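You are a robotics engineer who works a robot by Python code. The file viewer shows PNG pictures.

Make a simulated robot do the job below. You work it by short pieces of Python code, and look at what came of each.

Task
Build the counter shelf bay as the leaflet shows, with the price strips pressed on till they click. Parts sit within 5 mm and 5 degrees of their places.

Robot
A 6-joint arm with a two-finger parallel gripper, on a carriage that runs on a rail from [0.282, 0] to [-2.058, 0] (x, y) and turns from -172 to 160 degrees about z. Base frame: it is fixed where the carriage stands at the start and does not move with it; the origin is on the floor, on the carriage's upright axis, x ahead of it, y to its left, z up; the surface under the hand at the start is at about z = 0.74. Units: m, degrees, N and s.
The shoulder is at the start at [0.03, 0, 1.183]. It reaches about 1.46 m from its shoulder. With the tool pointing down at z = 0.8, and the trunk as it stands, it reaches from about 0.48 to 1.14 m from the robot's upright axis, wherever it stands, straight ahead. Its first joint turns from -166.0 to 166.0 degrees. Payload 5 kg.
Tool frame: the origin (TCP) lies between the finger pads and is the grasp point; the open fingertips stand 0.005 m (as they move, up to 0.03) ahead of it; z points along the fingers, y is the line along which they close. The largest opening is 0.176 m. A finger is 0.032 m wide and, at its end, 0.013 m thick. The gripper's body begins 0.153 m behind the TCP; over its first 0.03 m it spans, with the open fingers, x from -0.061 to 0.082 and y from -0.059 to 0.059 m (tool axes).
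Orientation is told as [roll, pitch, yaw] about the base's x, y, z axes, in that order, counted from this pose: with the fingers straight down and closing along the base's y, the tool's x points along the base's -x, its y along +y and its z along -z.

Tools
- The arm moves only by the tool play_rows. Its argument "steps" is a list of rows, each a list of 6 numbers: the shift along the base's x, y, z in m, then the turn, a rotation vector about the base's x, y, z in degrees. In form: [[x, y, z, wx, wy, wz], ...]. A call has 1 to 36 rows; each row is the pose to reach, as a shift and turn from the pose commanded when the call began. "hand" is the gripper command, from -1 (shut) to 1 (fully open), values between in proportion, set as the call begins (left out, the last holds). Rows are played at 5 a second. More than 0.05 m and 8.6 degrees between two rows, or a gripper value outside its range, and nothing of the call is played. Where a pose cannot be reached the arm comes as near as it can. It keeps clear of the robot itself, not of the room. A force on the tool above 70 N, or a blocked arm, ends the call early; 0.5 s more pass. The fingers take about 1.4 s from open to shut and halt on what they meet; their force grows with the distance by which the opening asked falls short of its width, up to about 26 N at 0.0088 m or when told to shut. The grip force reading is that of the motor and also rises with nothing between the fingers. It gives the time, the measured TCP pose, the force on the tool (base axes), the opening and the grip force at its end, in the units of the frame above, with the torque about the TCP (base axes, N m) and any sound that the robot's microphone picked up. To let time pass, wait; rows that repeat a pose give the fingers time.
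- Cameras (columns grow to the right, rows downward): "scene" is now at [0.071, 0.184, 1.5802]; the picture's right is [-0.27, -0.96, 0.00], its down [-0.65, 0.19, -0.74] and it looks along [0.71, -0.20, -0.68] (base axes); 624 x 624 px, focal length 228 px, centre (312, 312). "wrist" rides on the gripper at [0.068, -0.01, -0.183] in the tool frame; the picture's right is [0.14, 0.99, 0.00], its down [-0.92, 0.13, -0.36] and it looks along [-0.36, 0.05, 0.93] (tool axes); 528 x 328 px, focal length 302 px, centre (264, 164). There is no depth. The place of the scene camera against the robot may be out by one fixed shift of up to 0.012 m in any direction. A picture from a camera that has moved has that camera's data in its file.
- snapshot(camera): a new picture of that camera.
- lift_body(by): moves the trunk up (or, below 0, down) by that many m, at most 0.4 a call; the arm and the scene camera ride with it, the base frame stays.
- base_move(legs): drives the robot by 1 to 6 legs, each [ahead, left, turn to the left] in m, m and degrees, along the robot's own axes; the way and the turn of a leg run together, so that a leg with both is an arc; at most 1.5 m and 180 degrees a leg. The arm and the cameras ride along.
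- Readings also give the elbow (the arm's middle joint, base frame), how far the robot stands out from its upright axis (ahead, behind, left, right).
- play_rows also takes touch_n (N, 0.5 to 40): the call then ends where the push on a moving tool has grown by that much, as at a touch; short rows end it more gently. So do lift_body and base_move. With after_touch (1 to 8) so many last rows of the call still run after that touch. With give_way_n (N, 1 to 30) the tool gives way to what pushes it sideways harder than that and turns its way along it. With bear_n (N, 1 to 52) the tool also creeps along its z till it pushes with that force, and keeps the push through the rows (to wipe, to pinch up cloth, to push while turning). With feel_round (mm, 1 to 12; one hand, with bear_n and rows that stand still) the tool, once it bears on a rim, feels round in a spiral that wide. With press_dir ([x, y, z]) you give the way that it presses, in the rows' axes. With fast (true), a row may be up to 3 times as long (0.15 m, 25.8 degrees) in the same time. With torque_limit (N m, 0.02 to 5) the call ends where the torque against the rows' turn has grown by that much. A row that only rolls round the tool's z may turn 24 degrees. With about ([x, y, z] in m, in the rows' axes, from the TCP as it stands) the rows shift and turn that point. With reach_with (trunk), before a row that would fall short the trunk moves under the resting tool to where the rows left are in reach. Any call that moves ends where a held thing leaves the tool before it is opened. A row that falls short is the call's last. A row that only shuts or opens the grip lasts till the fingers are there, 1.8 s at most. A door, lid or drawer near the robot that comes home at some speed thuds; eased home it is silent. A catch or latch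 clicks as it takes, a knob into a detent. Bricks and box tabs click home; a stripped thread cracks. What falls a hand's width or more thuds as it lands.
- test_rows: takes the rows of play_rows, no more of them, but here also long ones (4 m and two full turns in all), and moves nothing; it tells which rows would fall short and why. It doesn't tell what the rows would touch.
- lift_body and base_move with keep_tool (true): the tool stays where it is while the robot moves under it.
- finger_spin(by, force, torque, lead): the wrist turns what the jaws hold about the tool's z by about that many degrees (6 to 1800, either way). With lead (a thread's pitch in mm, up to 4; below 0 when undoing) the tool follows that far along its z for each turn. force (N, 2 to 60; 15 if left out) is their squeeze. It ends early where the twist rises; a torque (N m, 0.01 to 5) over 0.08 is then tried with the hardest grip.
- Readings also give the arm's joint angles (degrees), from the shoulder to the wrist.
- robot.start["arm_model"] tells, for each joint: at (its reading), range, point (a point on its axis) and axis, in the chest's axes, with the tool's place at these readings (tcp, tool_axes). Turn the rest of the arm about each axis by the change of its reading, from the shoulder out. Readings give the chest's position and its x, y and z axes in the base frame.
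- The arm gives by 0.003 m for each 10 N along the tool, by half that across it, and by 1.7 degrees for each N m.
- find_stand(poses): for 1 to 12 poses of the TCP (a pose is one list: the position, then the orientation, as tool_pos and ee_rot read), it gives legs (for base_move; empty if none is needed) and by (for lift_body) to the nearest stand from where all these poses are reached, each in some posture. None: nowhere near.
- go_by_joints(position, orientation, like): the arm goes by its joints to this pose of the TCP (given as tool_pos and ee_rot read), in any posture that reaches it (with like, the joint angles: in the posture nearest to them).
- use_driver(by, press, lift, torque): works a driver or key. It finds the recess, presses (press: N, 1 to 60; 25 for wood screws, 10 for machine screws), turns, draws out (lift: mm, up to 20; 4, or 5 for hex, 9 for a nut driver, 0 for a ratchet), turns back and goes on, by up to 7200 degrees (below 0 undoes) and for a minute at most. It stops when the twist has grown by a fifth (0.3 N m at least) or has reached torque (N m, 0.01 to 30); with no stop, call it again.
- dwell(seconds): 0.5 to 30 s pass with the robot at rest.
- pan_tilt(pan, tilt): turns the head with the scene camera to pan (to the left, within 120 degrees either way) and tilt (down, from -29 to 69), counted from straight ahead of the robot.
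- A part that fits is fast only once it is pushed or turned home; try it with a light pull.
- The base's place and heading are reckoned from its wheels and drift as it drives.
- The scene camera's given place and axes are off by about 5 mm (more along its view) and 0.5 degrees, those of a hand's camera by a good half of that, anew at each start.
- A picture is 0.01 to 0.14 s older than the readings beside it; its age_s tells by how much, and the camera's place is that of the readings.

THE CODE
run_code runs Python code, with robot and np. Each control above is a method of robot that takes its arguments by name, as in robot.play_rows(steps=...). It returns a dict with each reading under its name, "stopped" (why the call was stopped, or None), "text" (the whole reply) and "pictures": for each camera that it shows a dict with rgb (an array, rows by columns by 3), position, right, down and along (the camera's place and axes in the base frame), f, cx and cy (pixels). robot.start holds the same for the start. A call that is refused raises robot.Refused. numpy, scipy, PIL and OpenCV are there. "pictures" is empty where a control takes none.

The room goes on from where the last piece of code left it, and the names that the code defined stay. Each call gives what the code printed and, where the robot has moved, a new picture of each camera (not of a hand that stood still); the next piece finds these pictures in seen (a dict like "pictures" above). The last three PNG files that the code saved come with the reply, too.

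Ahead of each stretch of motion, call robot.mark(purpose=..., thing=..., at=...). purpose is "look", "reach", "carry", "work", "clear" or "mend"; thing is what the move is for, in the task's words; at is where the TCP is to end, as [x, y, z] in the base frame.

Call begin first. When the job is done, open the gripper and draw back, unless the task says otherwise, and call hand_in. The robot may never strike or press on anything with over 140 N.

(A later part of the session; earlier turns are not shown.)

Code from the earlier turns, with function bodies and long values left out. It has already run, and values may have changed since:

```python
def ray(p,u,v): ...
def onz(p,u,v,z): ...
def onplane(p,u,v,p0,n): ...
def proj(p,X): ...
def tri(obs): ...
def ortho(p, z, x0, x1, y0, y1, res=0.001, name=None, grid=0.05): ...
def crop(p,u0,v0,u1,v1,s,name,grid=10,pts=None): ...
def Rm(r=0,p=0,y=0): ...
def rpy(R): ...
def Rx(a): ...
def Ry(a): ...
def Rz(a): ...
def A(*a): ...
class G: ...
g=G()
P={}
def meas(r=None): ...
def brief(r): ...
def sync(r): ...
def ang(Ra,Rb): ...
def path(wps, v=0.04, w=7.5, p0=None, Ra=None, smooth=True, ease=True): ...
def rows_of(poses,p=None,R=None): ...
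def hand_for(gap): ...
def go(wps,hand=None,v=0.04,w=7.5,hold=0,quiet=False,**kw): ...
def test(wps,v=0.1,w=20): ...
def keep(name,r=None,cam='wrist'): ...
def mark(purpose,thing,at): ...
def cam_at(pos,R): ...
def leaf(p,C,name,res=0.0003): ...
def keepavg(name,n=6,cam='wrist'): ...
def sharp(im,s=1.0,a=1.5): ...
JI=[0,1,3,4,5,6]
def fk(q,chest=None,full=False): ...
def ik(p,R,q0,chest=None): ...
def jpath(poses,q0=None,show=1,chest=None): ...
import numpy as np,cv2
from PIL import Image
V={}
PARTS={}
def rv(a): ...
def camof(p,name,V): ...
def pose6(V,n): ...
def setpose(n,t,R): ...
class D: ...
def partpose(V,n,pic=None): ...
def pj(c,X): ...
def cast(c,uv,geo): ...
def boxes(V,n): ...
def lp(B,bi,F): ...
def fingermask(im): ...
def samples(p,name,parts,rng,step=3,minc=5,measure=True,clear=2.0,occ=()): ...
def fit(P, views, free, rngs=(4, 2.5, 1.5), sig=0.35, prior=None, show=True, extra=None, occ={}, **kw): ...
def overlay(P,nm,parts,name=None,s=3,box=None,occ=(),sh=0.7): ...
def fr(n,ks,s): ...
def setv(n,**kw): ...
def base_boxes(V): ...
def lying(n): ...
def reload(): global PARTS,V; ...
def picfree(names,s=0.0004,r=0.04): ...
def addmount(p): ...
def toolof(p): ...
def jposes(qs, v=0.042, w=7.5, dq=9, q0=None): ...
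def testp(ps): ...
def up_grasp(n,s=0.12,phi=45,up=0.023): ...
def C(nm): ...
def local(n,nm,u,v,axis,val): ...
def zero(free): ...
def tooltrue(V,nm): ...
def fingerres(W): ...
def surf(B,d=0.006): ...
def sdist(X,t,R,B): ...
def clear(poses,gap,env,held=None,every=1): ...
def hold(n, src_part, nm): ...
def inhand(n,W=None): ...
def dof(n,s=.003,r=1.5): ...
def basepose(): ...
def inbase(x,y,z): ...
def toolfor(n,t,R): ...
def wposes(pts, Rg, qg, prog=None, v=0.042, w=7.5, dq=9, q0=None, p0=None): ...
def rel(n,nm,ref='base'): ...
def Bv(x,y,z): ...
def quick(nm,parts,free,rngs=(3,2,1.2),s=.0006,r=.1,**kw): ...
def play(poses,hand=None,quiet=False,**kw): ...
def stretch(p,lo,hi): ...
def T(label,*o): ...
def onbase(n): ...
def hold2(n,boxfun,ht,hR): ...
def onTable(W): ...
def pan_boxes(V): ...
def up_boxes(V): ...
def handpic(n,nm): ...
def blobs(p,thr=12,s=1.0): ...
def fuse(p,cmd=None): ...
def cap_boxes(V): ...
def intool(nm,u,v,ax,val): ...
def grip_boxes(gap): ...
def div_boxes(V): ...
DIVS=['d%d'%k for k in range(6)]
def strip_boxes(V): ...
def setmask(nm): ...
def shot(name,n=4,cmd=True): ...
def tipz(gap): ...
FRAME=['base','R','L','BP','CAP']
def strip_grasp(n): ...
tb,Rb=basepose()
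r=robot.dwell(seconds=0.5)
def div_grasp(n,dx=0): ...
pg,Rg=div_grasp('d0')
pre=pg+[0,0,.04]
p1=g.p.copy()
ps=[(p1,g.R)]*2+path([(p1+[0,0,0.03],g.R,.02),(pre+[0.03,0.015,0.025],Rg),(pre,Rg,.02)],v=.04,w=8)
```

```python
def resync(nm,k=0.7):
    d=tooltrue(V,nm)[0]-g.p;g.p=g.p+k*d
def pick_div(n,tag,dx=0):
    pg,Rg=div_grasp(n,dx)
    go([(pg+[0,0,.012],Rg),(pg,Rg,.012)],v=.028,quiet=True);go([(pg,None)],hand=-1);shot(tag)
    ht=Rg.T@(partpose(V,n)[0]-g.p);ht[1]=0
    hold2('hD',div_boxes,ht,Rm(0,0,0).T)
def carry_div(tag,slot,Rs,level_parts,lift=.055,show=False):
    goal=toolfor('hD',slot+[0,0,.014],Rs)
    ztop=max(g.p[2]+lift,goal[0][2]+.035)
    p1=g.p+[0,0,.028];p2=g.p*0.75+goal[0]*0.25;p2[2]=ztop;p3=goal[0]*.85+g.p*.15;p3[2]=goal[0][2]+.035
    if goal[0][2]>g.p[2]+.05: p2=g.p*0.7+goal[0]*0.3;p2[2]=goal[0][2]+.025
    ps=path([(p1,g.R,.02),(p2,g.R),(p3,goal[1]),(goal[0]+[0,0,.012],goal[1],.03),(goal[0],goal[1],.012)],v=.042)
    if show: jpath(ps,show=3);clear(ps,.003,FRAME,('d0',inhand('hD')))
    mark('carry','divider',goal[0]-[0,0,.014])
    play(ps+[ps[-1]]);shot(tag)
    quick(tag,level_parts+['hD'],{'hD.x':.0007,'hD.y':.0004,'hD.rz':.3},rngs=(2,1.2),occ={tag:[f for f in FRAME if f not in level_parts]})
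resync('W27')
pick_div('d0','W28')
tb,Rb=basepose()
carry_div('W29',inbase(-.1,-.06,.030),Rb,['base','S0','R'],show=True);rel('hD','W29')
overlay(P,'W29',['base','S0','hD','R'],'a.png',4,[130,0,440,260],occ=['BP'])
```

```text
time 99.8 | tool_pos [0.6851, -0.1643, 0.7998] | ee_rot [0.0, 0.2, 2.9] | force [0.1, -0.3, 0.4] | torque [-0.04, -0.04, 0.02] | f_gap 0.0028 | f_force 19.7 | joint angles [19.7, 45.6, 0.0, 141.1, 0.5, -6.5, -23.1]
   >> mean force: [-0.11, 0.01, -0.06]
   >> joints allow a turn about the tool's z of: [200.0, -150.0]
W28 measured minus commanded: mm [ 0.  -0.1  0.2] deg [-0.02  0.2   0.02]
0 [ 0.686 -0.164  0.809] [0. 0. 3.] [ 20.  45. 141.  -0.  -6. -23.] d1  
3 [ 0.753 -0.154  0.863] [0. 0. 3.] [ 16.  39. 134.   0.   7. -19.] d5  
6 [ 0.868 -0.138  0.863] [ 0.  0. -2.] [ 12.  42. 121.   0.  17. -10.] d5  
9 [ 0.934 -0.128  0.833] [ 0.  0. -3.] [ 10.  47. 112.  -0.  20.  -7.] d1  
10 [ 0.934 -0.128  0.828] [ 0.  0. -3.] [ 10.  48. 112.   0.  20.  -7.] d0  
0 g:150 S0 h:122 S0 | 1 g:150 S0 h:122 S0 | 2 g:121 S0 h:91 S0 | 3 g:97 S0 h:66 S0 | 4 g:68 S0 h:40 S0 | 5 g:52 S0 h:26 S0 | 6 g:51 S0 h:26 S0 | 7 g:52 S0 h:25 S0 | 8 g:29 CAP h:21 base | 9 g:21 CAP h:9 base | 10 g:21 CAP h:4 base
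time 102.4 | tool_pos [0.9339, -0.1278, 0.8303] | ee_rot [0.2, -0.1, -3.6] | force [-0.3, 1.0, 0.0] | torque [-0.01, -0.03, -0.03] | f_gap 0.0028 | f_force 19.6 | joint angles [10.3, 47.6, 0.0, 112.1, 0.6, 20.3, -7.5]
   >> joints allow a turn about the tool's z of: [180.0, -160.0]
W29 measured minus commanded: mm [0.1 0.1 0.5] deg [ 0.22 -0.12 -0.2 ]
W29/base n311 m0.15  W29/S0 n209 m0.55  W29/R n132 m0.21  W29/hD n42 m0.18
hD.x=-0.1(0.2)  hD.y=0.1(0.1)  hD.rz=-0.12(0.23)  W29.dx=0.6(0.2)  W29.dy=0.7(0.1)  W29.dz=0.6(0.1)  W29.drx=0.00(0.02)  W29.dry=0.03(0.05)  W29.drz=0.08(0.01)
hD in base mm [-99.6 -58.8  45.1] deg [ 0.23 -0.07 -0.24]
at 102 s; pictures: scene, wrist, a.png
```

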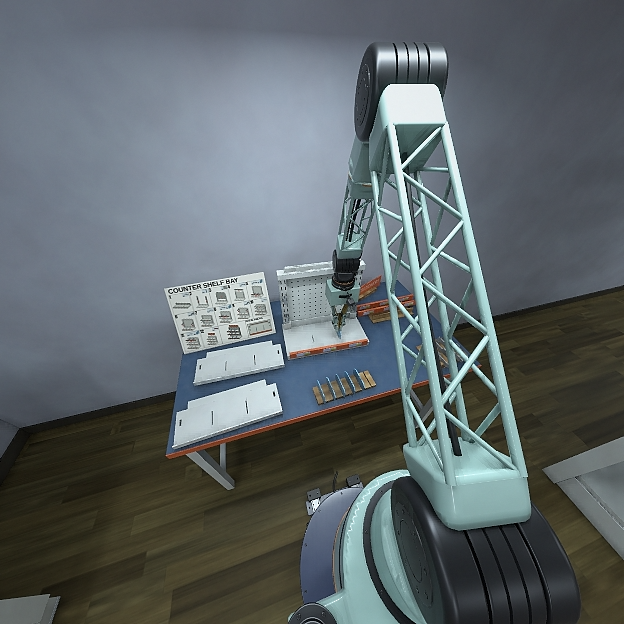

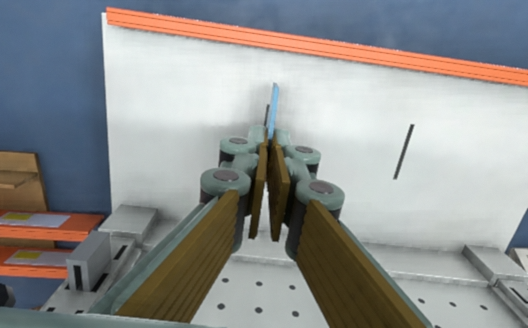

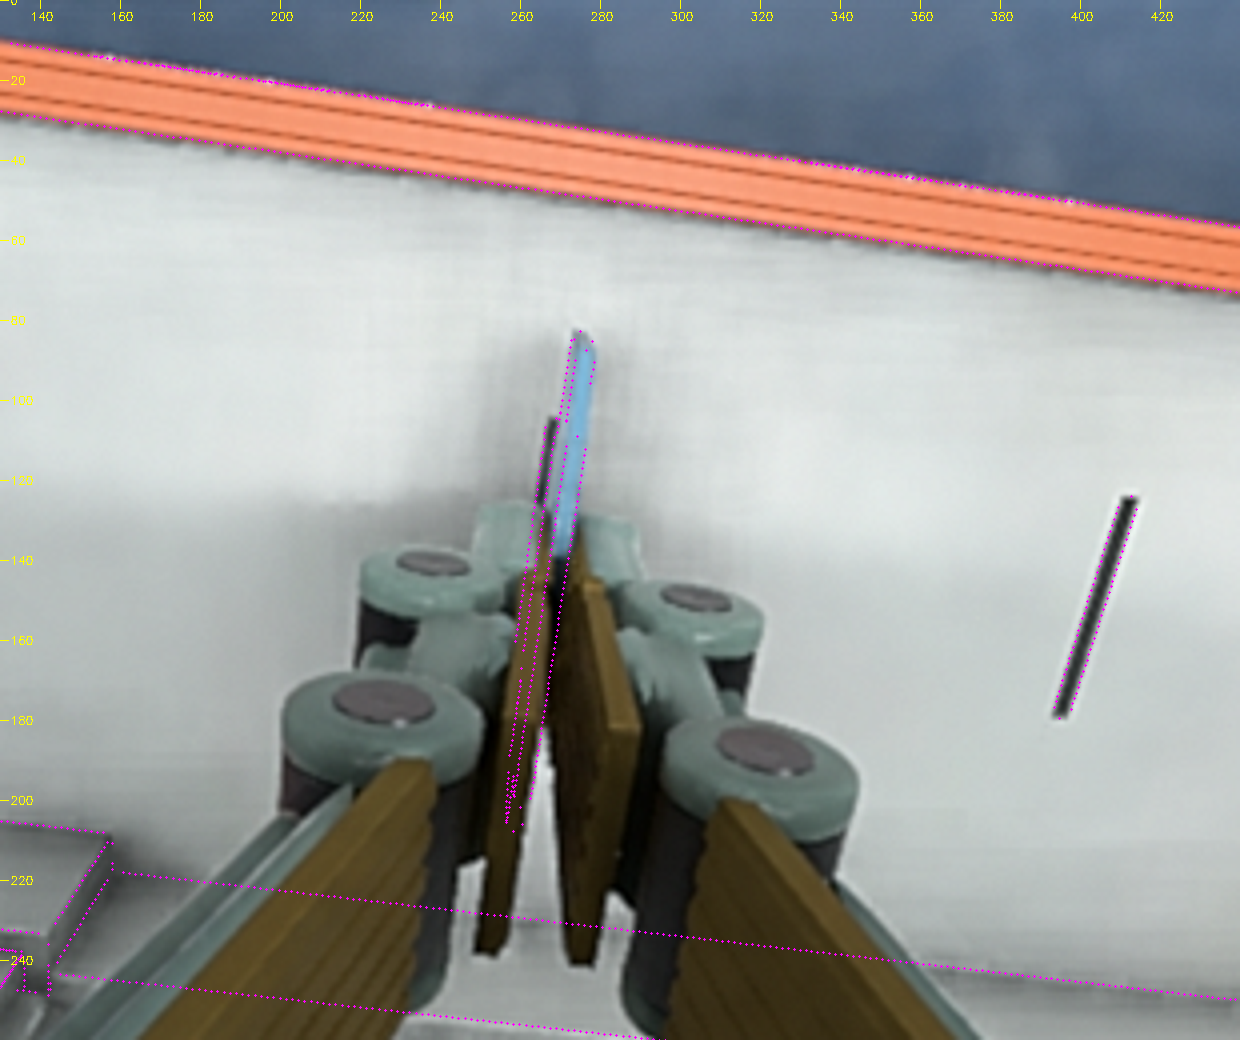

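```python
quick('W29',['base','R','L','hD'],{'hD.x':.0005,'hD.y':.0003,'hD.rz':.2},rngs=(1.5,1.2),occ={'W29':['S0','BP']});a,b=rel('hD','W29')
def seat(n,tag,target,depth,touch=5,rot=True,fine=.002,extra=4,quiet=False,ref='base'):
    # target: wanted x,y (mm, in ref) of the part's origin; depth: wanted z (mm)
    a,b=rel(n,tag,ref);t,R=partpose(V,n,tag);Rr=partpose(V,ref,tag)[1];tt,TR=tooltrue(V,tag)
    dR=Rr@rv(-b*A(1,1,1))@Rr.T if rot else np.eye(3)
    sh=Rr@A(target[0]*1e-3-a[0],target[1]*1e-3-a[1],0)+(dR@(tt-t)-(tt-t))
    p0=g.p+sh;R1=dR@g.R;dz=a[2]-depth*1e-3;z0=g.p.copy()
    r=go([(p0+[0,0,-.002],R1,.002),(p0+[0,0,-dz-extra*1e-3],R1,fine)],touch_n=touch,quiet=quiet)
    print('went down %.1f of %.1f mm'%((z0[2]-meas()[0][2])*1e3,dz*1e3));return r
seat('hD','W29',(-100,-60),30)
shot('W30',cmd=False)
quick('W30',['base','R','L','hD'],{'hD.x':.0005,'hD.y':.0003,'hD.rz':.2},rngs=(2.5,1.2),s=.001,occ={'W30':['S0','BP']});rel('hD','W30')
```

```text
W29/base n309 m0.15  W29/R n131 m0.21  W29/L n98 m0.08  W29/hD n42 m0.17
hD.x=-0.1(0.2)  hD.y=0.1(0.1)  hD.rz=-0.15(0.17)  W29.dx=0.2(0.1)  W29.dy=0.9(0.2)  W29.dz=0.6(0.1)  W29.drx=-0.02(0.02)  W29.dry=-0.01(0.04)  W29.drz=0.10(0.02)
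hD in base mm [-99.8 -58.8  45.1] deg [ 0.21 -0.12 -0.26]
hD in base mm [-99.8 -58.8  45.1] deg [ 0.21 -0.12 -0.26]
time 104.9 | tool_pos [0.9339, -0.1294, 0.8143] | ee_rot [-0.2, 0.0, -2.9] | force [0.6, -0.4, 0.8] | torque [0.04, -0.01, -0.01] | f_gap 0.0028 | f_force 20.2 | joint angles [10.3, 48.8, 0.0, 111.9, -0.6, 19.4, -6.8]
   >> joints allow a turn about the tool's z of: [180.0, -160.0]
   >> stopped in row 10: the force on the tool changed by as much as was asked; the commanded pose now lies on the row's line, as far along as the tool got
went down 13.3 of 15.1 mm
W30 measured minus commanded: mm [ 0.1  0.3 -0.3] deg [-0.02 -0.05  0.12]
W30/base n305 m0.14  W30/R n120 m0.20  W30/L n34 m0.10  W30/hD n28 m0.29
hD.x=-0.2(0.2)  hD.y=-0.0(0.1)  hD.rz=-0.16(0.18)  W30.dx=0.2(0.2)  W30.dy=0.3(0.2)  W30.dz=-0.2(0.1)  W30.drx=0.05(0.03)  W30.dry=0.06(0.04)  W30.drz=-0.01(0.02)
hD in base mm [-100.4  -60.4   30.1] deg [-0.17  0.14  0.21]
at 105 s; pictures: scene, wrist
```

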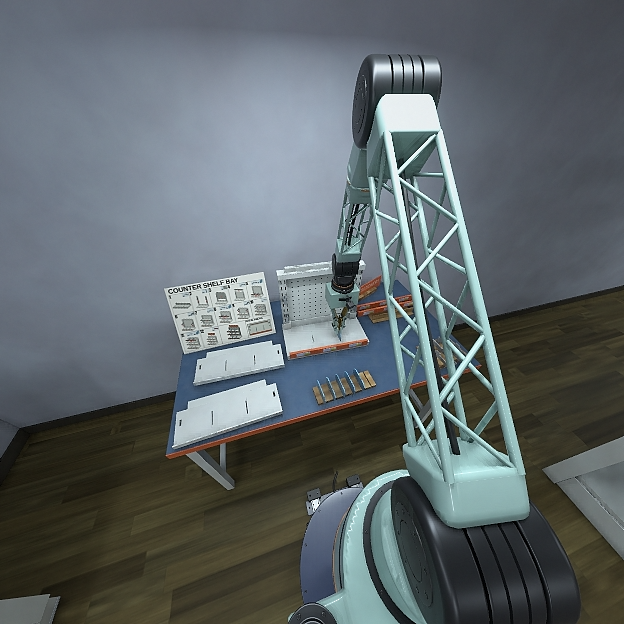

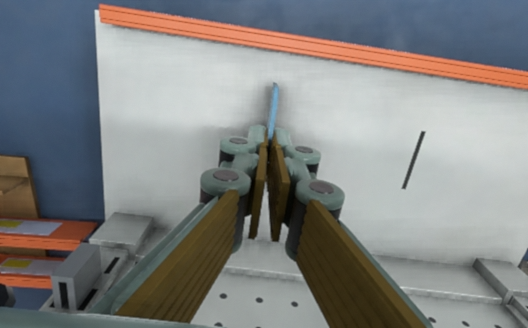

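```python
def placed(name,boxf,x,y,z,ref='base'):
    setv(name,x=x,y=y,z=z,rx=0,ry=0,rz=0)
    def f(W,pic):
        tb,Rb=partpose(W,ref,pic);t,R=pose6(W,name);return tb+Rb@t,Rb@R
    PARTS[name]=(boxf,f);FRAME.append(name)
def fetch_div(n,tag,thing,gap=.022,up=.04,dx=0,via=None,show=False,nopen=2):
    pg,Rg=div_grasp(n,dx);p1=g.p.copy();pre=pg+[0,0,.04]
    top=max(p1[2]+up+.008,pre[2]+.02)
    m1=p1*.85+pre*.15;m1[2]=top;m2=pre*.8+p1*.2;m2[2]=pre[2]+.025+max(0,(top-pre[2]-.03)*.3)
    wps=[(p1+[0,0,up*.8],g.R,.02),(m1,g.R)]+([(via,Rg)] if via is not None else [])+[(m2,Rg),(pre,Rg,.03),(pg+[0,0,.012],Rg,.025),(pg,Rg,.012)]
    ps=[(p1,g.R)]*nopen+path(wps,v=.042,w=8)
    if show: jpath(ps,show=3);clear(ps,gap,FRAME+[d for d in DIVS if d>=n]);return
    mark('clear',thing,p1+[0,0,up]);play(ps[:nopen+2],hand=hand_for(gap),quiet=True)
    mark('reach','divider',pg);play(ps[nopen+2:],quiet=True)
    go([(pg,None)],hand=-1);shot(tag)
    quick(tag,[d for d in DIVS if d>n],{},rngs=(2.5,1.2),occ={tag:['drack']}) if n!='d5' else None
    ht=Rg.T@(partpose(V,n)[0]-tooltrue(V,tag)[0]);ht[1]=0
    hold2('hD',div_boxes,ht,Rm(0,0,0).T);print('in hand',ht*1e3)
placed('D0',div_boxes,-.1,-.06,.03)
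resync('W30',1)
fetch_div('d1','W31','divider',show=True)
fetch_div('d1','W31','divider')
carry_div('W32',inbase(-.1,.06,.030),Rb,['base','R','L'],show=True);rel('hD','W32')
overlay(P,'W32',['base','hD','D0','L'],'a.png',4,[90,40,440,260],occ=['BP'])
```

```text
0 [ 0.934 -0.128  0.814] [-0.  0. -3.] [ 10.  49. 112.  -1.  19.  -7.] d0  
3 [ 0.934 -0.128  0.843] [-0.  0. -3.] [ 10.  47. 112.  -1.  21.  -7.] d2  
6 [ 0.823 -0.127  0.863] [-0.  0. -0.] [ 12.  41. 126.  -1.  13. -11.] d5  
9 [ 0.715 -0.125  0.854] [0. 0. 3.] [ 14.  39. 140.   0.   1. -18.] d4  
12 [ 0.684 -0.124  0.804] [0. 0. 3.] [ 15.  45. 143.  -0.  -8. -18.] d2  
13 [ 0.684 -0.124  0.798] [0. 0. 3.] [ 15.  46. 143.  -0.  -9. -18.] d1  
0 g:9 D0 | 1 g:9 D0 | 2 g:9 D0 | 3 g:10 D0 | 4 g:21 D0 | 5 g:32 D0 | 6 g:52 S0 | 7 g:63 d1 | 8 g:41 d1 | 9 g:30 d1 | 10 g:19 d1 | 11 g:9 d1 | 12 g:9 d1 | 13 g:9 d1
time 109.4 | tool_pos [0.6832, -0.1261, 0.8001] | ee_rot [0.1, 0.2, 2.9] | force [-0.2, -0.3, 0.1] | torque [0.04, 0.0, -0.01] | f_gap 0.0026 | f_force 20.2 | joint angles [15.4, 45.6, 0.0, 142.8, 0.0, -8.2, -18.3]
   >> mean force: [0.19, 0.05, 0.07]
   >> joints allow a turn about the tool's z of: [190.0, -150.0]
W31 measured minus commanded: mm [-0.  -0.5  0.3] deg [ 0.11  0.19 -0.01]
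W31/d2 n52 m0.30  W31/d3 n81 m0.20  W31/d4 n83 m0.18  W31/d5 n85 m0.13
W31.dx=-0.6(0.3)  W31.dy=-0.5(0.2)  W31.dz=0.6(0.3)  W31.drx=0.13(0.07)  W31.dry=0.04(0.07)  W31.drz=0.02(0.05)
in hand [-0.7435  0.     44.372 ]
0 [ 0.684 -0.124  0.809] [0. 0. 3.] [ 15.  45. 143.  -0.  -8. -18.] d1  
3 [ 0.756 -0.091  0.863] [0. 0. 3.] [ 10.  39. 136.   0.   5. -12.] d5  
6 [ 0.87  -0.04   0.863] [ 0.  0. -2.] [  4.  42. 122.   0.  16.  -1.] d5  
9 [ 0.94  -0.008  0.834] [ 0.  0. -3.] [  1.  47. 113.   0.  20.   3.] d1  
10 [ 0.94  -0.008  0.828] [ 0.  0. -3.] [  1.  47. 113.   0.  20.   3.] d0  
0 g:154 S0 h:126 S0 | 1 g:151 S0 h:122 S0 | 2 g:122 S0 h:91 S0 | 3 g:98 S0 h:66 S0 | 4 g:70 S0 h:40 S0 | 5 g:53 S0 h:26 S0 | 6 g:52 S0 h:26 S0 | 7 g:52 S0 h:25 S0 | 8 g:32 CAP h:22 base | 9 g:22 CAP h:9 base | 10 g:22 CAP h:4 base
time 112.0 | tool_pos [0.9405, -0.0107, 0.8294] | ee_rot [-0.1, -0.1, -3.2] | force [0.3, -0.2, -0.4] | torque [0.02, 0.01, 0.03] | f_gap 0.0026 | f_force 19.7 | joint angles [0.7, 47.4, 0.0, 112.7, -0.3, 19.9, 2.7]
   >> joints allow a turn about the tool's z of: [170.0, -170.0]
W32 measured minus commanded: mm [ 0.4 -0.4  0.1] deg [-0.08 -0.02  0.15]
W32/base n240 m0.18  W32/L n35 m0.35  W32/hD n36 m0.34
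hD.x=0.1(0.2)  hD.y=-0.1(0.1)  hD.rz=-0.05(0.25)  W32.dx=0.4(0.2)  W32.dy=-0.3(0.3)  W32.dz=-0.2(0.2)  W32.drx=0.06(0.05)  W32.dry=0.03(0.06)  W32.drz=0.02(0.04)
hD in base mm [-99.2  59.5  43.9] deg [-0.02  0.01  0.11]
at 112 s; pictures: scene, wrist, a.png
```

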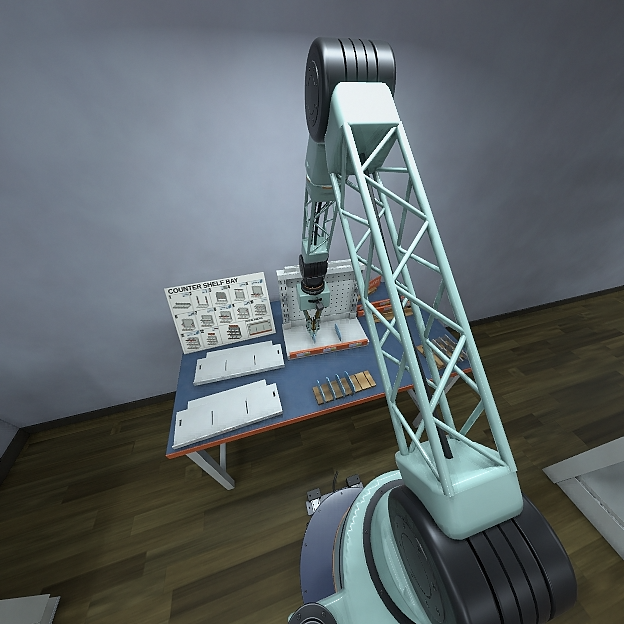

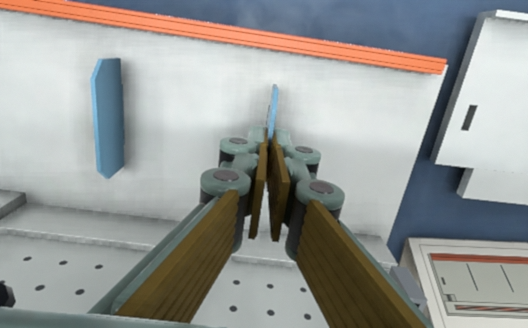

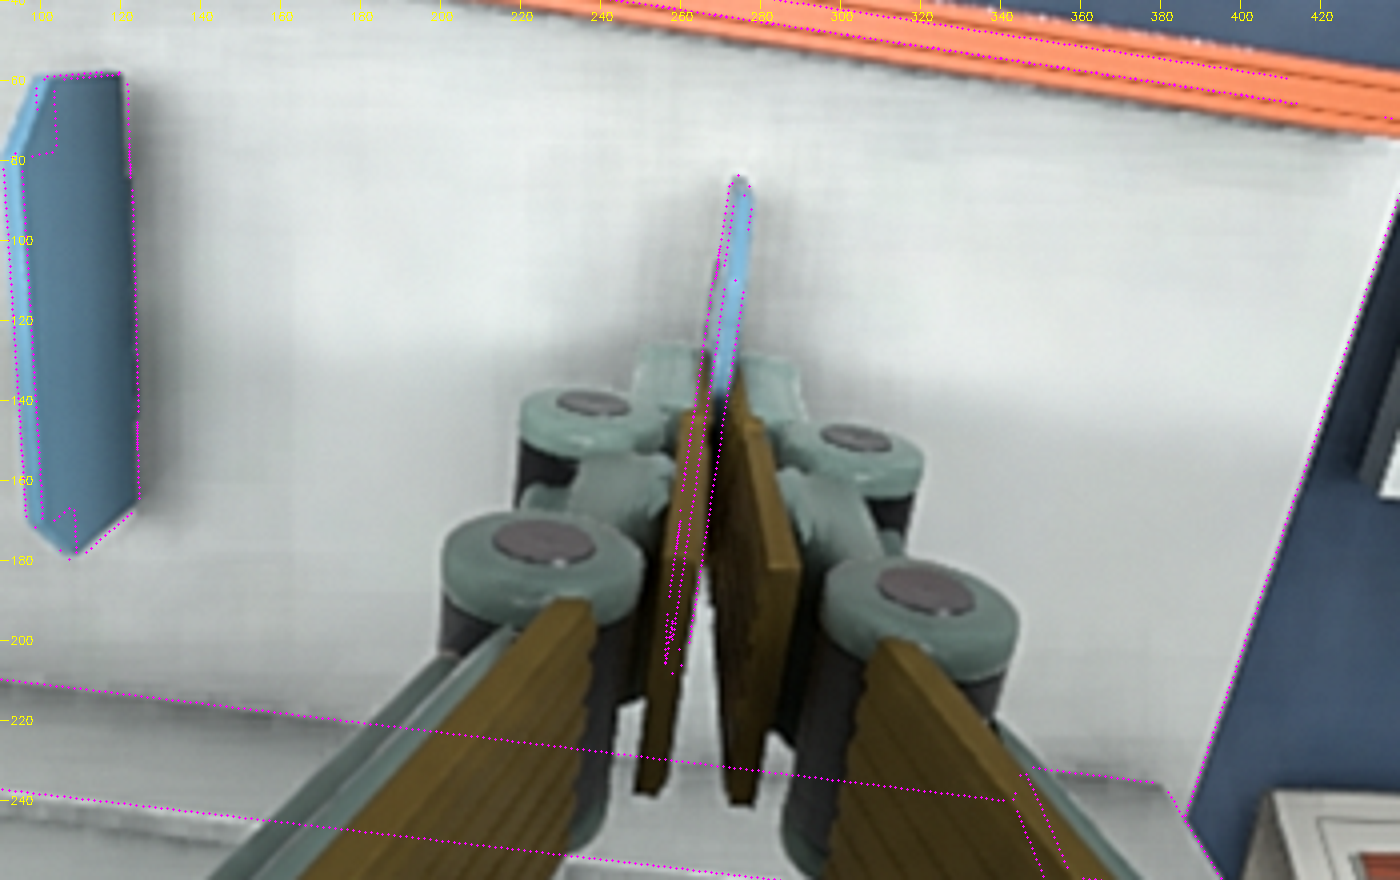

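```python
seat('hD','W32',(-100,60),30,rot=False)
shot('W33',cmd=False)
quick('W33',['base','L','hD','D0'],{'hD.x':.0005,'hD.y':.0003,**fr('D0','x y',.0005),'D0.rx':2},rngs=(2.5,1.2),s=.001,occ={'W33':['S0','BP']});rel('hD','W33')
a=crop(P['W33'],420,0,528,215,4.5,None);b=crop(P['W2'],330,0,528,150,6.45,None)[:a.shape[0]];Image.fromarray(np.hstack([a,b])).save('a.png')
a=crop(P['W16'],400,190,528,328,6,None);b=crop(P['W15'],410,190,528,328,6,None);Image.fromarray(np.hstack([a,b])).save('b.png')
```

```text
hD in base mm [-99.2  59.5  43.9] deg [-0.02  0.01  0.11]
time 114.7 | tool_pos [0.9395, -0.0094, 0.8141] | ee_rot [-0.1, 0.0, -3.2] | force [1.4, -0.5, 0.4] | torque [0.0, -0.01, -0.01] | f_gap 0.0026 | f_force 20.2 | joint angles [0.7, 48.5, 0.0, 112.7, -0.3, 18.9, 2.8]
   >> joints allow a turn about the tool's z of: [170.0, -170.0]
   >> stopped in row 11: the force on the tool changed by as much as was asked; the commanded pose now lies on the row's line, as far along as the tool got
went down 14.4 of 13.9 mm
W33 measured minus commanded: mm [ 0.7 -0.9  0.2] deg [-0.06  0.03  0.11]
W33/base n227 m0.16  W33/L n27 m0.45  W33/hD n22 m0.19  W33/D0 n72 m0.13
hD.x=0.1(0.4)  hD.y=-0.0(0.1)  D0.x=-100.7(0.3)  D0.y=-60.1(0.4)  D0.rx=-0.07(0.54)  W33.dx=-0.2(0.2)  W33.dy=-0.0(0.3)  W33.dz=0.2(0.2)  W33.drx=0.04(0.05)  W33.dry=0.03(0.06)  W33.drz=0.01(0.04)
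hD in base mm [-100.4   59.6   29.9] deg [-0.02  0.05  0.06]
at 115 s; pictures: scene, wrist, a.png, b.png
```

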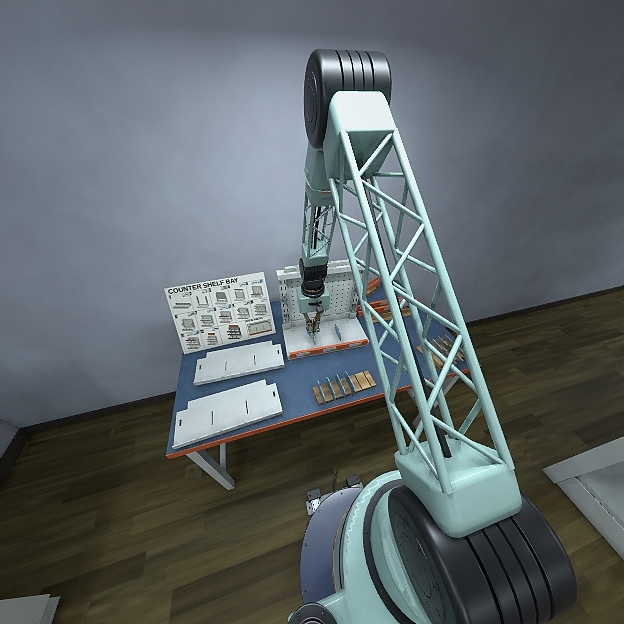

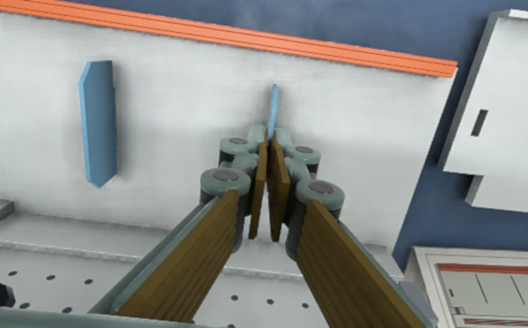

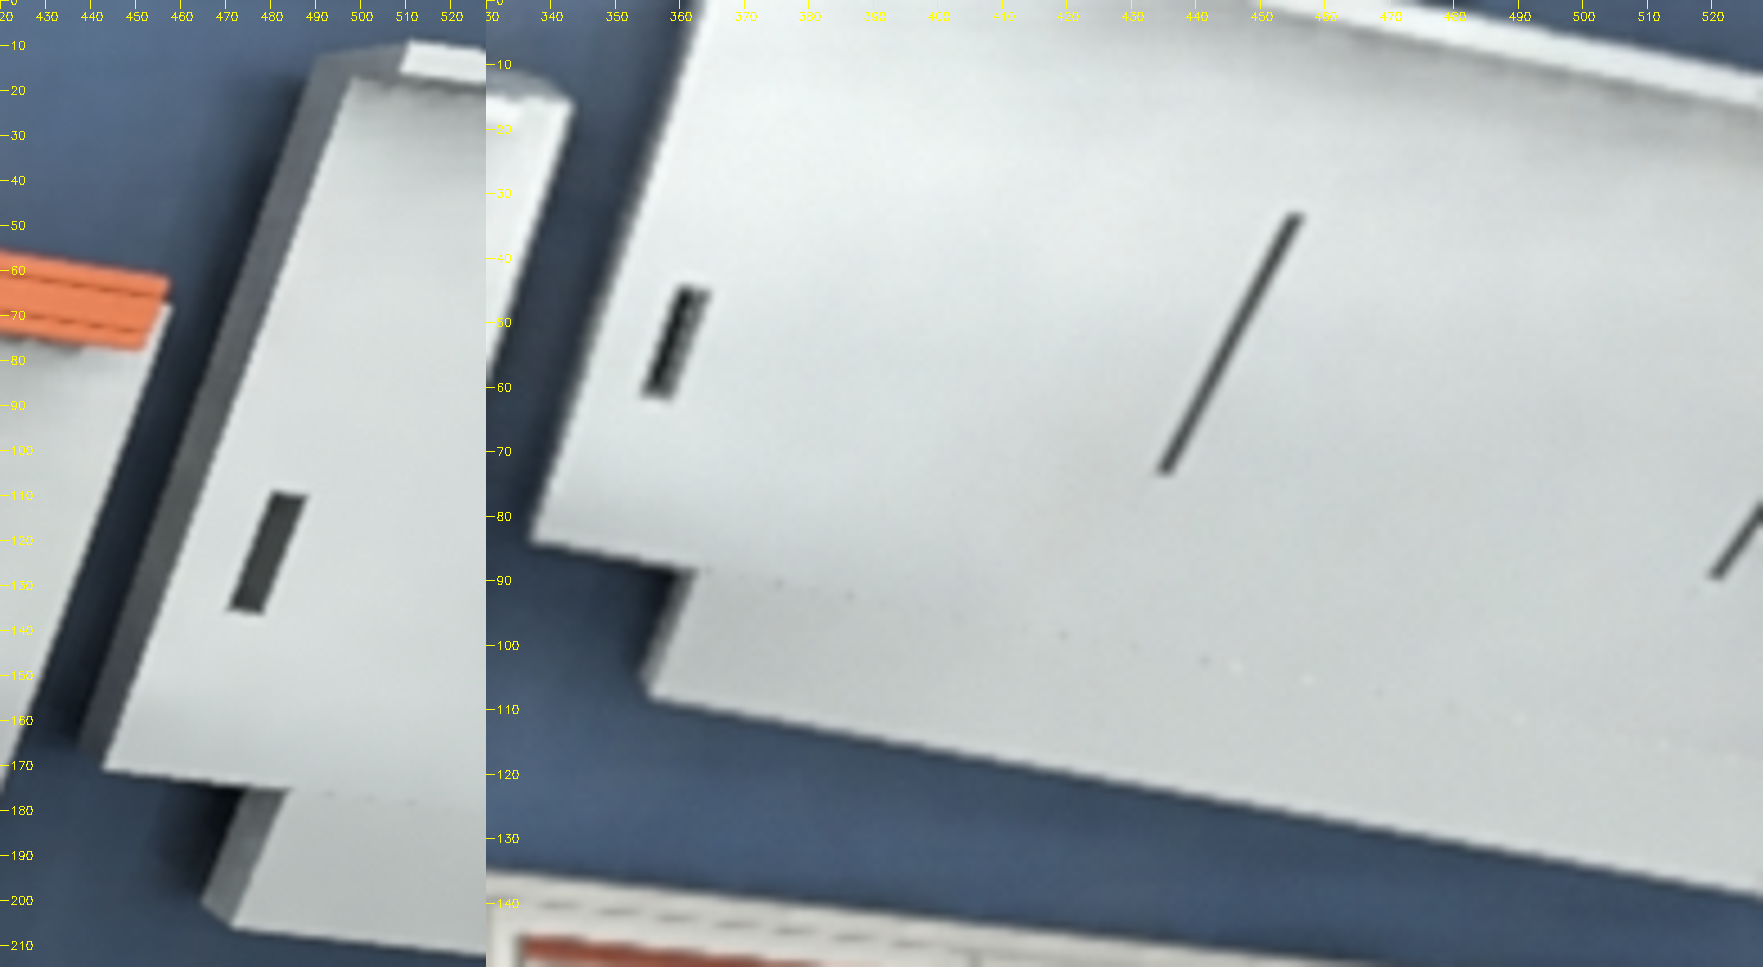

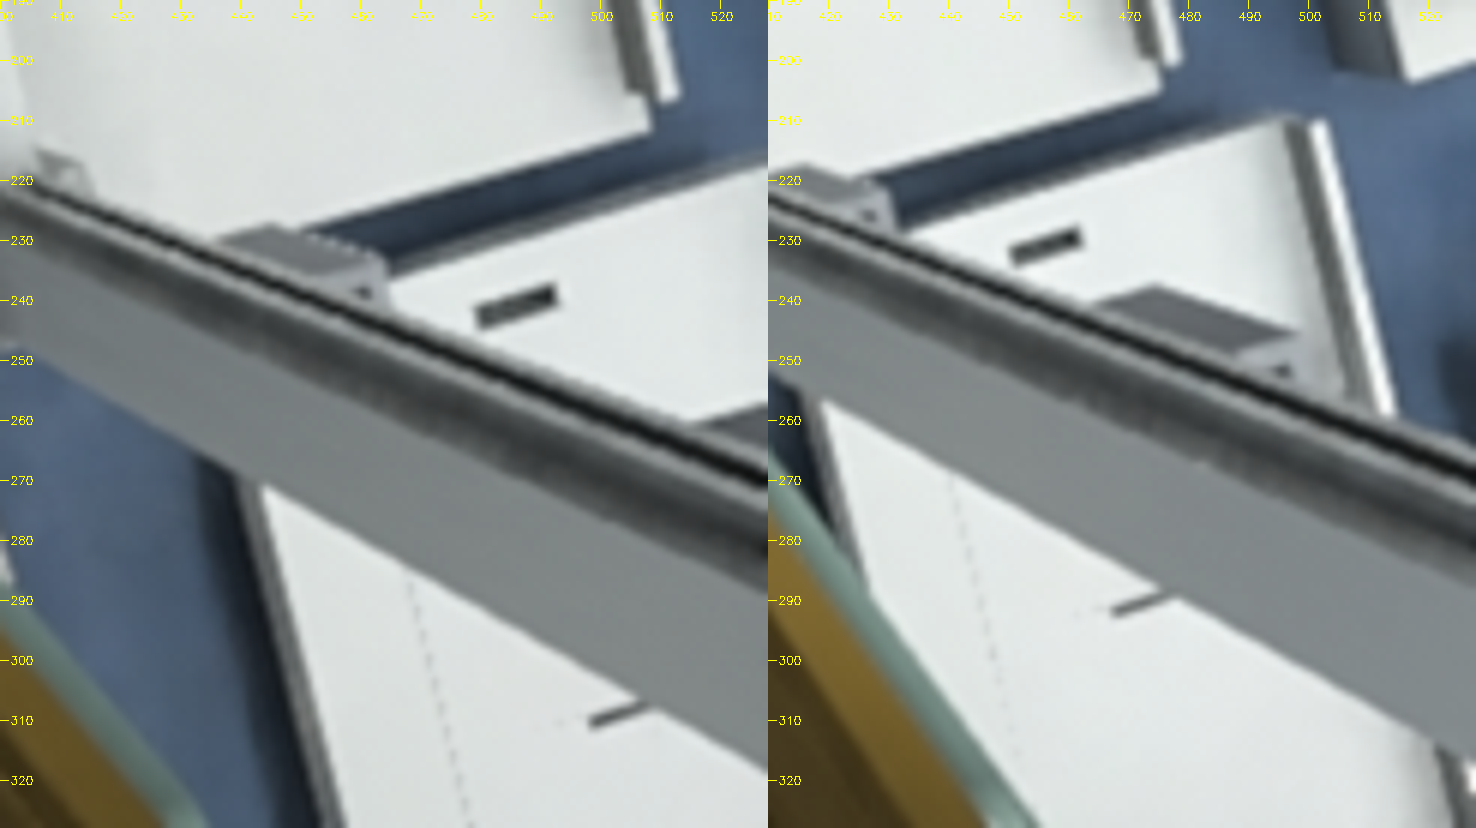

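```python
placed('D1',div_boxes,-.1,.06,.03)
T('side back corner','W33',442.7,171,'W2',337,84,'W15',419,257) if 0 else None
T('side back corner','W33',442.7,171,'W2',337,84,'W14',385,51.5)
T('notch in','W33',484.5,175.3,'W2',362.7,88.3,'W14',404.3,54.7)
T('back corner','W33',472,206,'W2',355.5,108,'W14',398.7,72)
T('back corner bot','W33',465,200.5,'W2',354,105)
T('hole f r','W33',480.7,109,'W2',360,44.3,'W16',492.5,237.2,'W15',461.7,227.5)
T('hole b l','W33',478,136.3,'W2',358.7,62,'W16',479.7,245.2,'W15',450.7,234.7)
T('lip top front','W33',511,8.7,'W15',502.7,210)
T('lip top back','W33',508.7,16,'W15',500,210.5)
T('plate front top','W33',498,17,'W15',495.7,210.3)
T('slot0','W2',455.7,33.3,'W14',467,11);T('slot1','W2',435,73.7,'W14',456,42,'W16',498,310.5,'W15',467,292)
crop(P['S1'],165,335,290,455,10,'a.png')
```

```text
side back corner [0.9565 0.1428 0.7635] [[-0.3, 0.1], [-0.1, -0.0], [0.2, -0.0]]
notch in [0.9569 0.1786 0.7646] [[-0.4, 0.0], [0.0, 0.1], [0.1, -0.1]]
back corner [0.9873 0.1784 0.7633] [[-0.8, -0.1], [-0.1, 0.2], [0.4, -0.2]]
back corner bot [0.9863 0.1777 0.755 ] [[-0.0, 0.0], [0.0, -0.0]]
hole f r [0.9022 0.157  0.7635] [[-0.3, -0.0], [-0.0, 0.0], [-0.1, -0.1], [0.2, 0.1]]
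hole b l [0.9239 0.1624 0.7633] [[-0.3, -0.3], [-0.0, 0.2], [0.0, 0.1], [0.1, 0.1]]
lip top front [0.8335 0.1468 0.7738] [[-0.4, 0.1], [0.1, 0.1]]
lip top back [0.8381 0.1464 0.7739] [[-1.1, 0.3], [0.3, 0.2]]
plate front top [0.8375 0.1475 0.7636] [[0.5, -0.1], [-0.2, -0.1]]
slot0 [0.8732 0.266  0.7634] [[-0.4, -0.1], [0.3, 0.0]]
slot1 [0.9238 0.2649 0.7628] [[-0.2, -0.2], [-0.1, 0.1], [-0.0, -0.0], [0.2, 0.3]]
at 115 s; pictures: a.png
```

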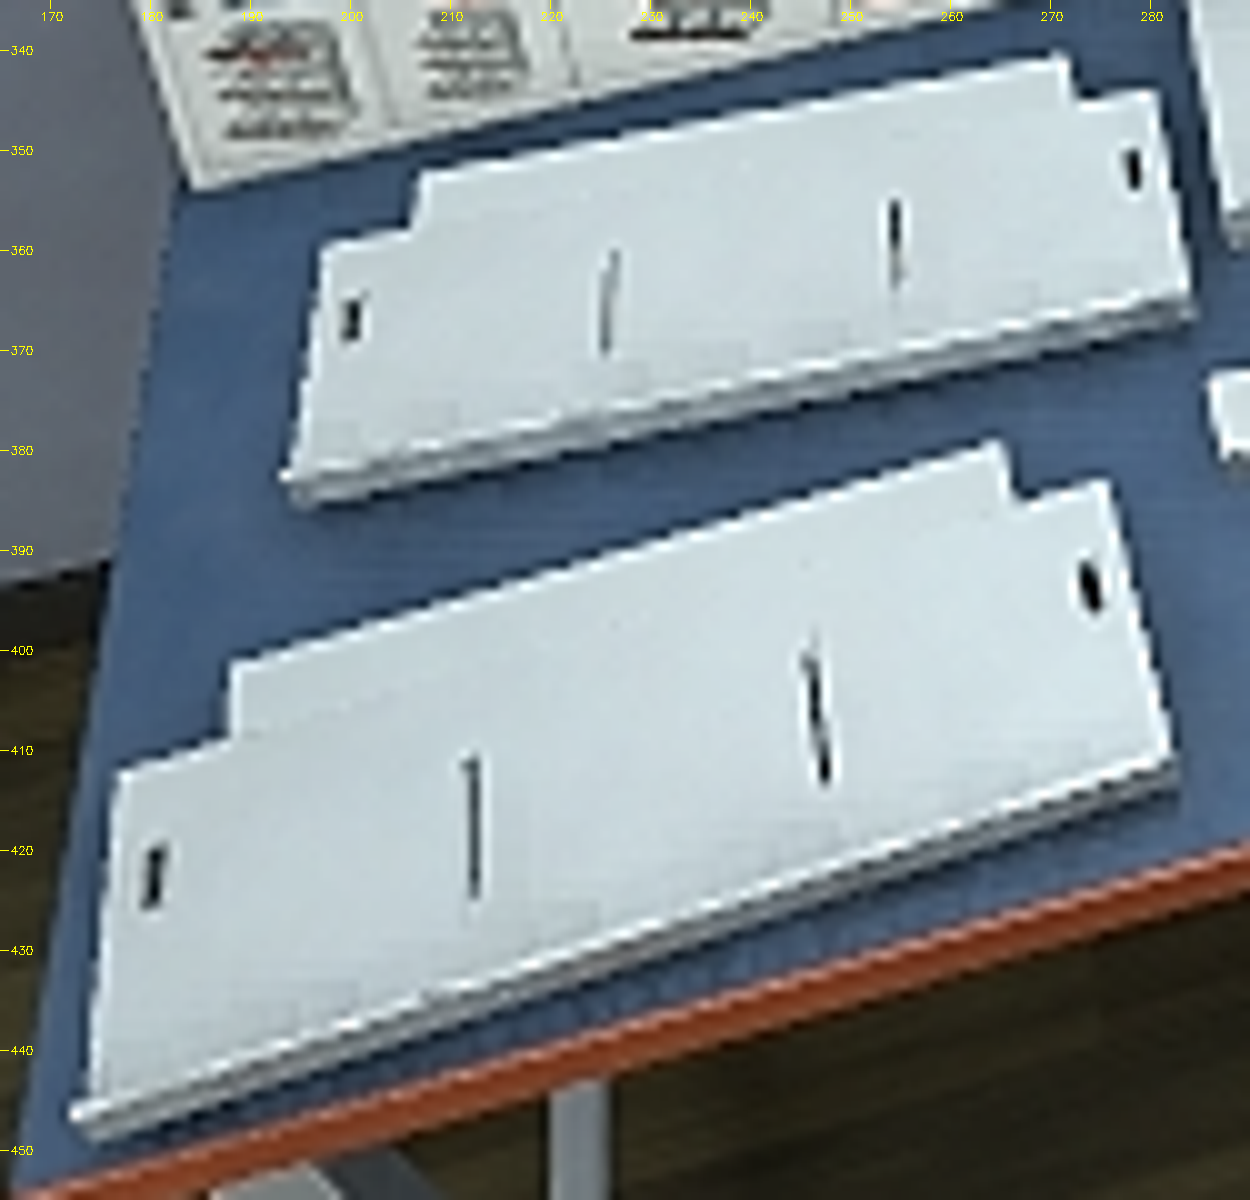

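```python
a=crop(P['W10'],25,0,235,145,7,'a.png');b=crop(P['W11'],0,0,230,165,6.5,'b.png')
```

```text
at 115 s; pictures: a.png, b.png
```

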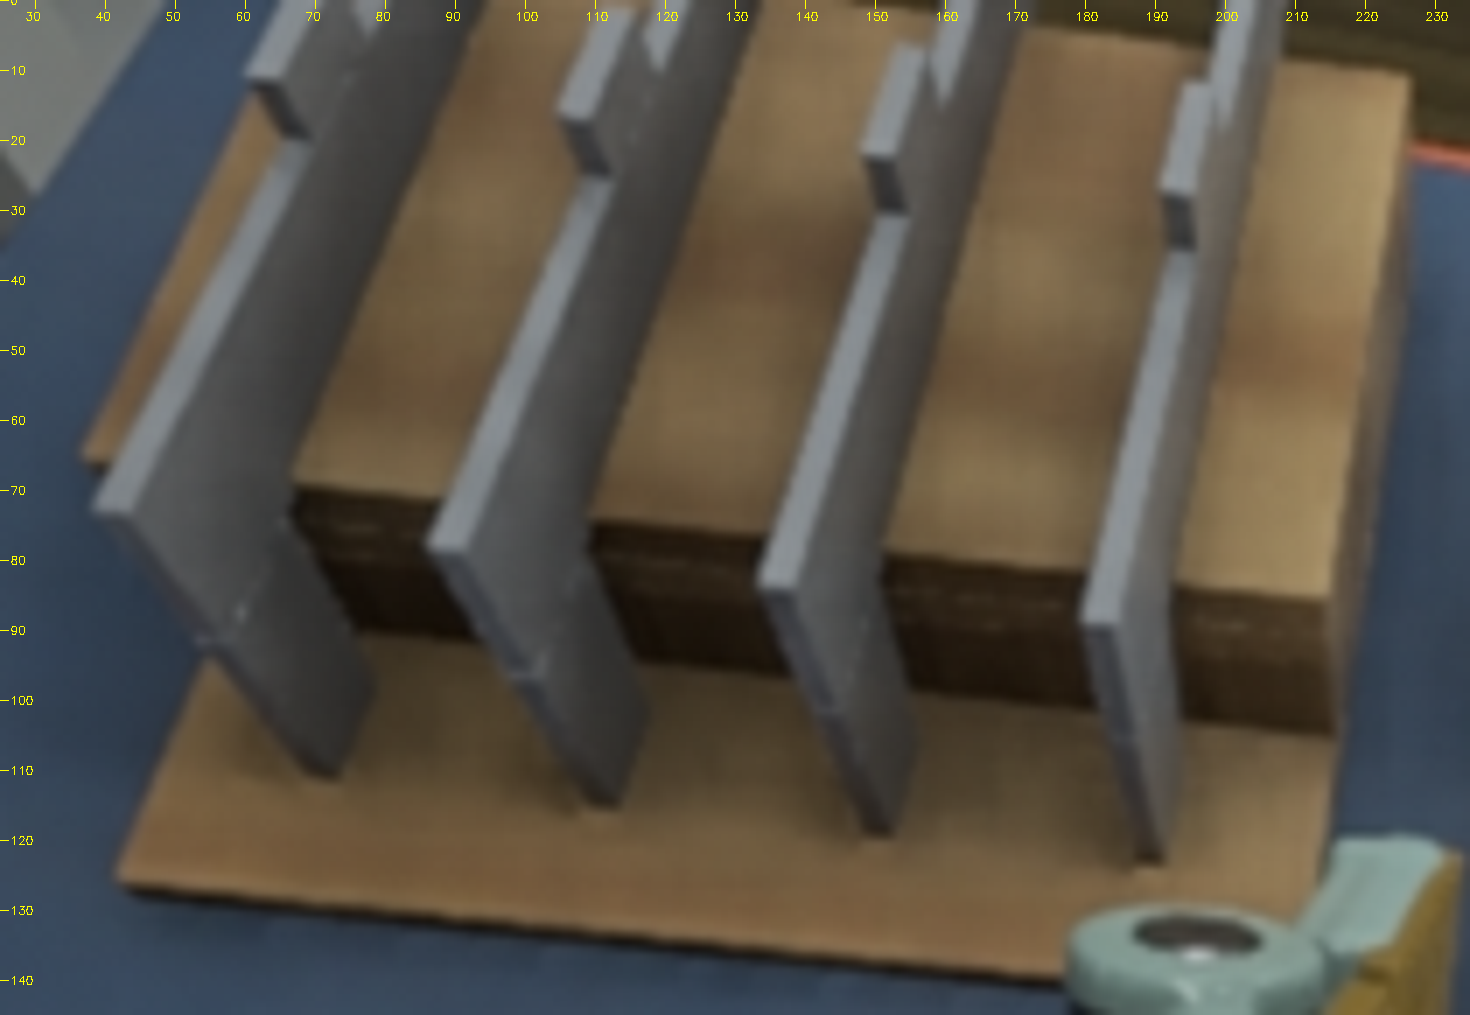

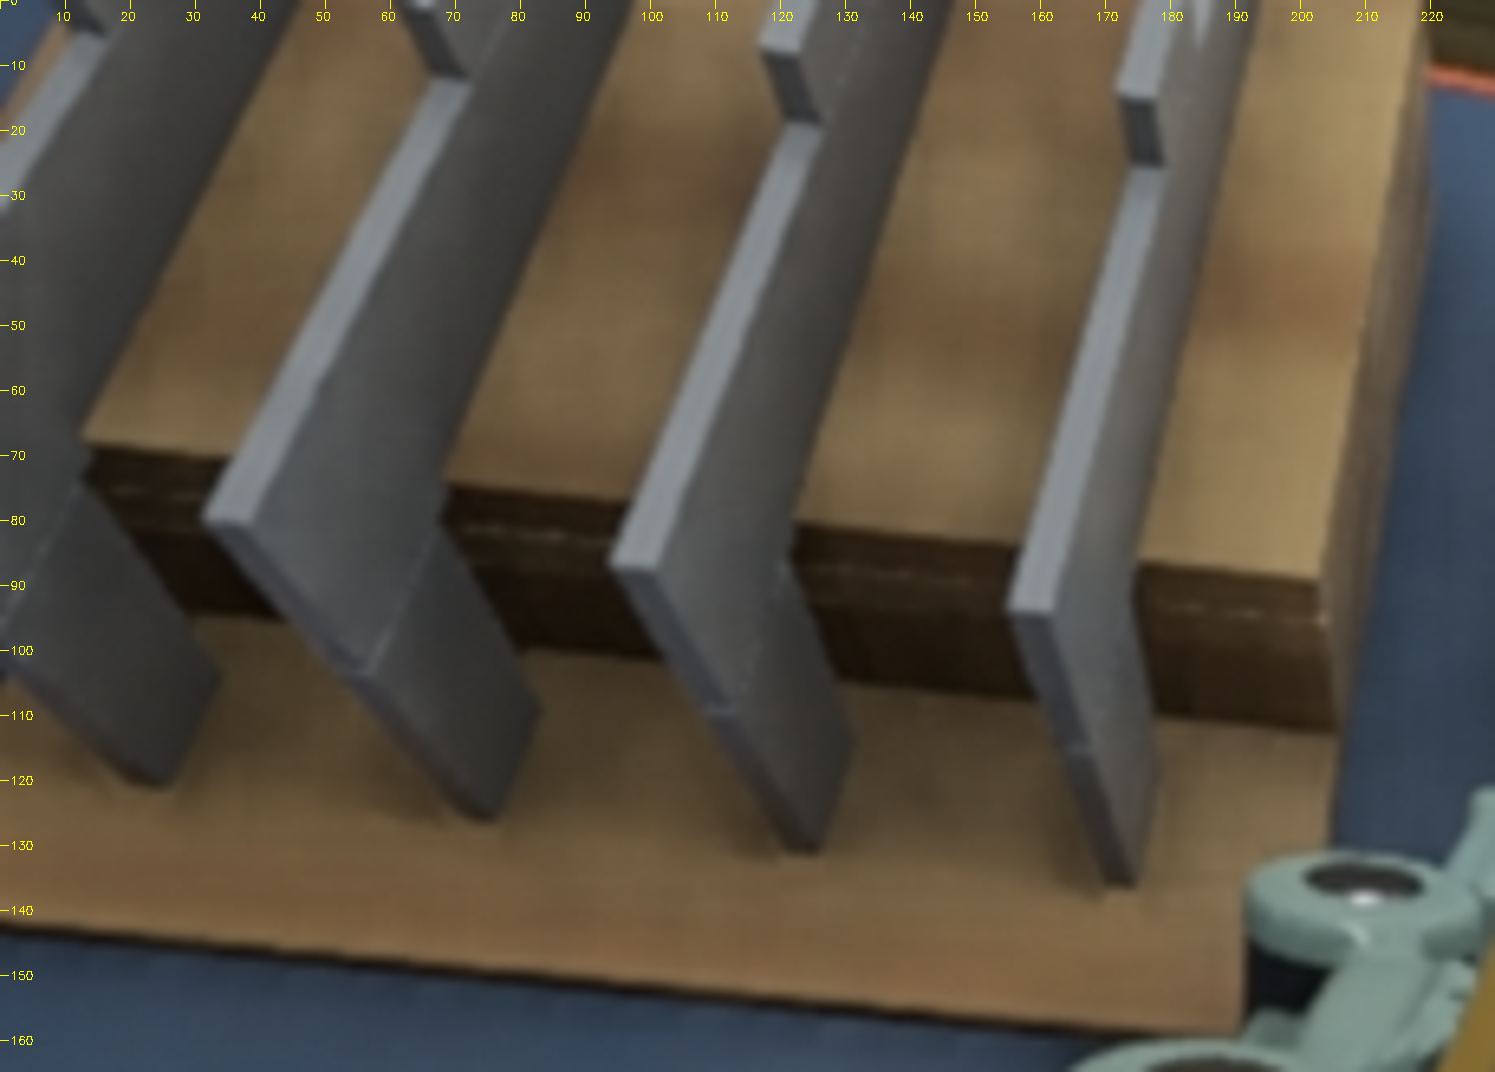

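```python
T('b0 back top','W10',182.3,89,'W11',158.7,93.7,'W4',56.3,71.7)
T('b0 seam','W10',185.3,105.3,'W11',166,115.3)
T('b0 tang bot','W10',189,123.7,'W11',172.3,136.5,'W4',81.7,106.3)
T('b0 tab back top','W10',193,27.3,'W11',174.7,15,'W4',69,16.3)
T('b0 tab back bot','W10',193.7,36,'W11',176.7,26)
T('b3 back top','W10',41.3,73,'W0',-3,130) if 0 else None
T('b2 back top','W10',89,78.3,'W11',35,80.3)
def br_boxes(V):
    d=D(V,'BR')  # origin: top edge, back end
    return [(-d.L,0,-d.t,d.t,-d.hf,0,0),(-.03,0,-d.t,d.t,-d.h,0,0),(-d.tw,0,-d.t,d.t,-d.H,0,0),(-d.a1,-d.a0,-d.t,d.t,0,d.ah,0),(-d.L+.002,-.03,-d.t+1e-5,d.t-1e-5,-d.h,0,-3)]
setv('BR',L=.14,t=.002,hf=.012,h=.022,tw=.02,H=.05,a0=.06,a1=.08,ah=.008)
BRS=['b0','b1','b2','b3']
for k in range(4): setv('b%d'%k,x=.7645+.0029*k,y=-.4838-.0359*k,z=.7975,rx=0,ry=0,rz=4.6);PARTS['b%d'%k]=(br_boxes,None)
PARTS['rackb']=(lambda V:[(-.095,0,-.15,0,0,.0375,-3)],lambda V,p:(A(.7396,-.466,.7395),Rz(4.6)))
vs={'W0':BRS,'W4':BRS,'W5':BRS[:1],'W10':BRS,'W11':BRS};f={**fr('BR','L t tw H a0 a1 ah hf',.003)}
for k in BRS: f.update({**fr(k,'x y z',.002),**fr(k,'rx ry rz',1)})
fit(P,vs,f,(3,2,1.2),clear=1.2,occ={k:['rackb'] for k in vs})
a=overlay(P,'W10',BRS,None,5,[25,0,235,145],occ=['rackb']);b=overlay(P,'W0',BRS,None,5,[0,10,110,155],occ=['rackb']);Image.fromarray(np.hstack([a,b])).save('a.png')
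```

```text
b0 back top [ 0.7644 -0.4841  0.7984] [[0.2, 0.0], [-0.3, -0.5], [0.0, 0.3]]
b0 seam [ 0.7626 -0.4857  0.7717] [[0.4, 0.8], [-0.6, -1.0]]
b0 tang bot [ 0.7658 -0.4847  0.7472] [[0.5, 0.1], [-0.3, -0.8], [-0.2, 0.6]]
b0 tab back top [ 0.7039 -0.4909  0.8033] [[0.1, 0.7], [-0.3, -0.5], [0.1, -0.2]]
b0 tab back bot [ 0.6956 -0.4946  0.7858] [[-0.0, 0.1], [0.1, -0.1]]
b2 back top [ 0.7713 -0.5564  0.7973] [[0.1, 0.5], [-0.2, -0.6]]
W0/b0 n44 m0.11  W0/b1 n52 m0.08  W0/b2 n56 m0.12  W0/b3 n2 m0.20  W4/b0 n62 m0.09  W4/b1 n66 m0.13  W4/b2 n6 m0.23  W5/b0 n34 m0.08  W10/b0 n59 m0.22  W10/b1 n69 m0.13  W10/b2 n62 m0.17  W10/b3 n58 m0.09  W11/b0 n74 m0.41  W11/b1 n80 m0.51  W11/b2 n85 m0.12  W11/b3 n20 m0.15
BR.L=138.1(0.9)  BR.t=1.9(0.0)  BR.tw=20.0(3.0)  BR.H=50.3(0.3)  BR.a0=59.9(0.2)  BR.a1=80.5(1.4)  BR.ah=9.3(0.1)  BR.hf=12.0(3.0)  b0.x=764.3(0.2)  b0.y=-484.6(0.1)  b0.z=797.8(0.2)  b0.rx=0.04(0.24)  b0.ry=-2.39(0.20)  b0.rz=5.61(0.12)  b1.x=767.9(0.2)  b1.y=-520.6(0.2)  b1.z=797.7(0.3)  b1.rx=0.18(0.29)  b1.ry=-2.36(0.26)  b1.rz=5.49(0.18)  b2.x=770.6(0.3)  b2.y=-558.3(0.3)  b2.z=795.0(0.4)  b2.rx=-0.41(0.44)  b2.ry=-1.43(0.34)  b2.rz=4.93(0.26)  b3.x=770.6(0.4)  b3.y=-594.7(0.6)  b3.z=795.2(0.7)  b3.rx=0.56(0.48)  b3.ry=-1.43(0.55)  b3.rz=4.58(0.44)
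at 115 s; pictures: a.png
```

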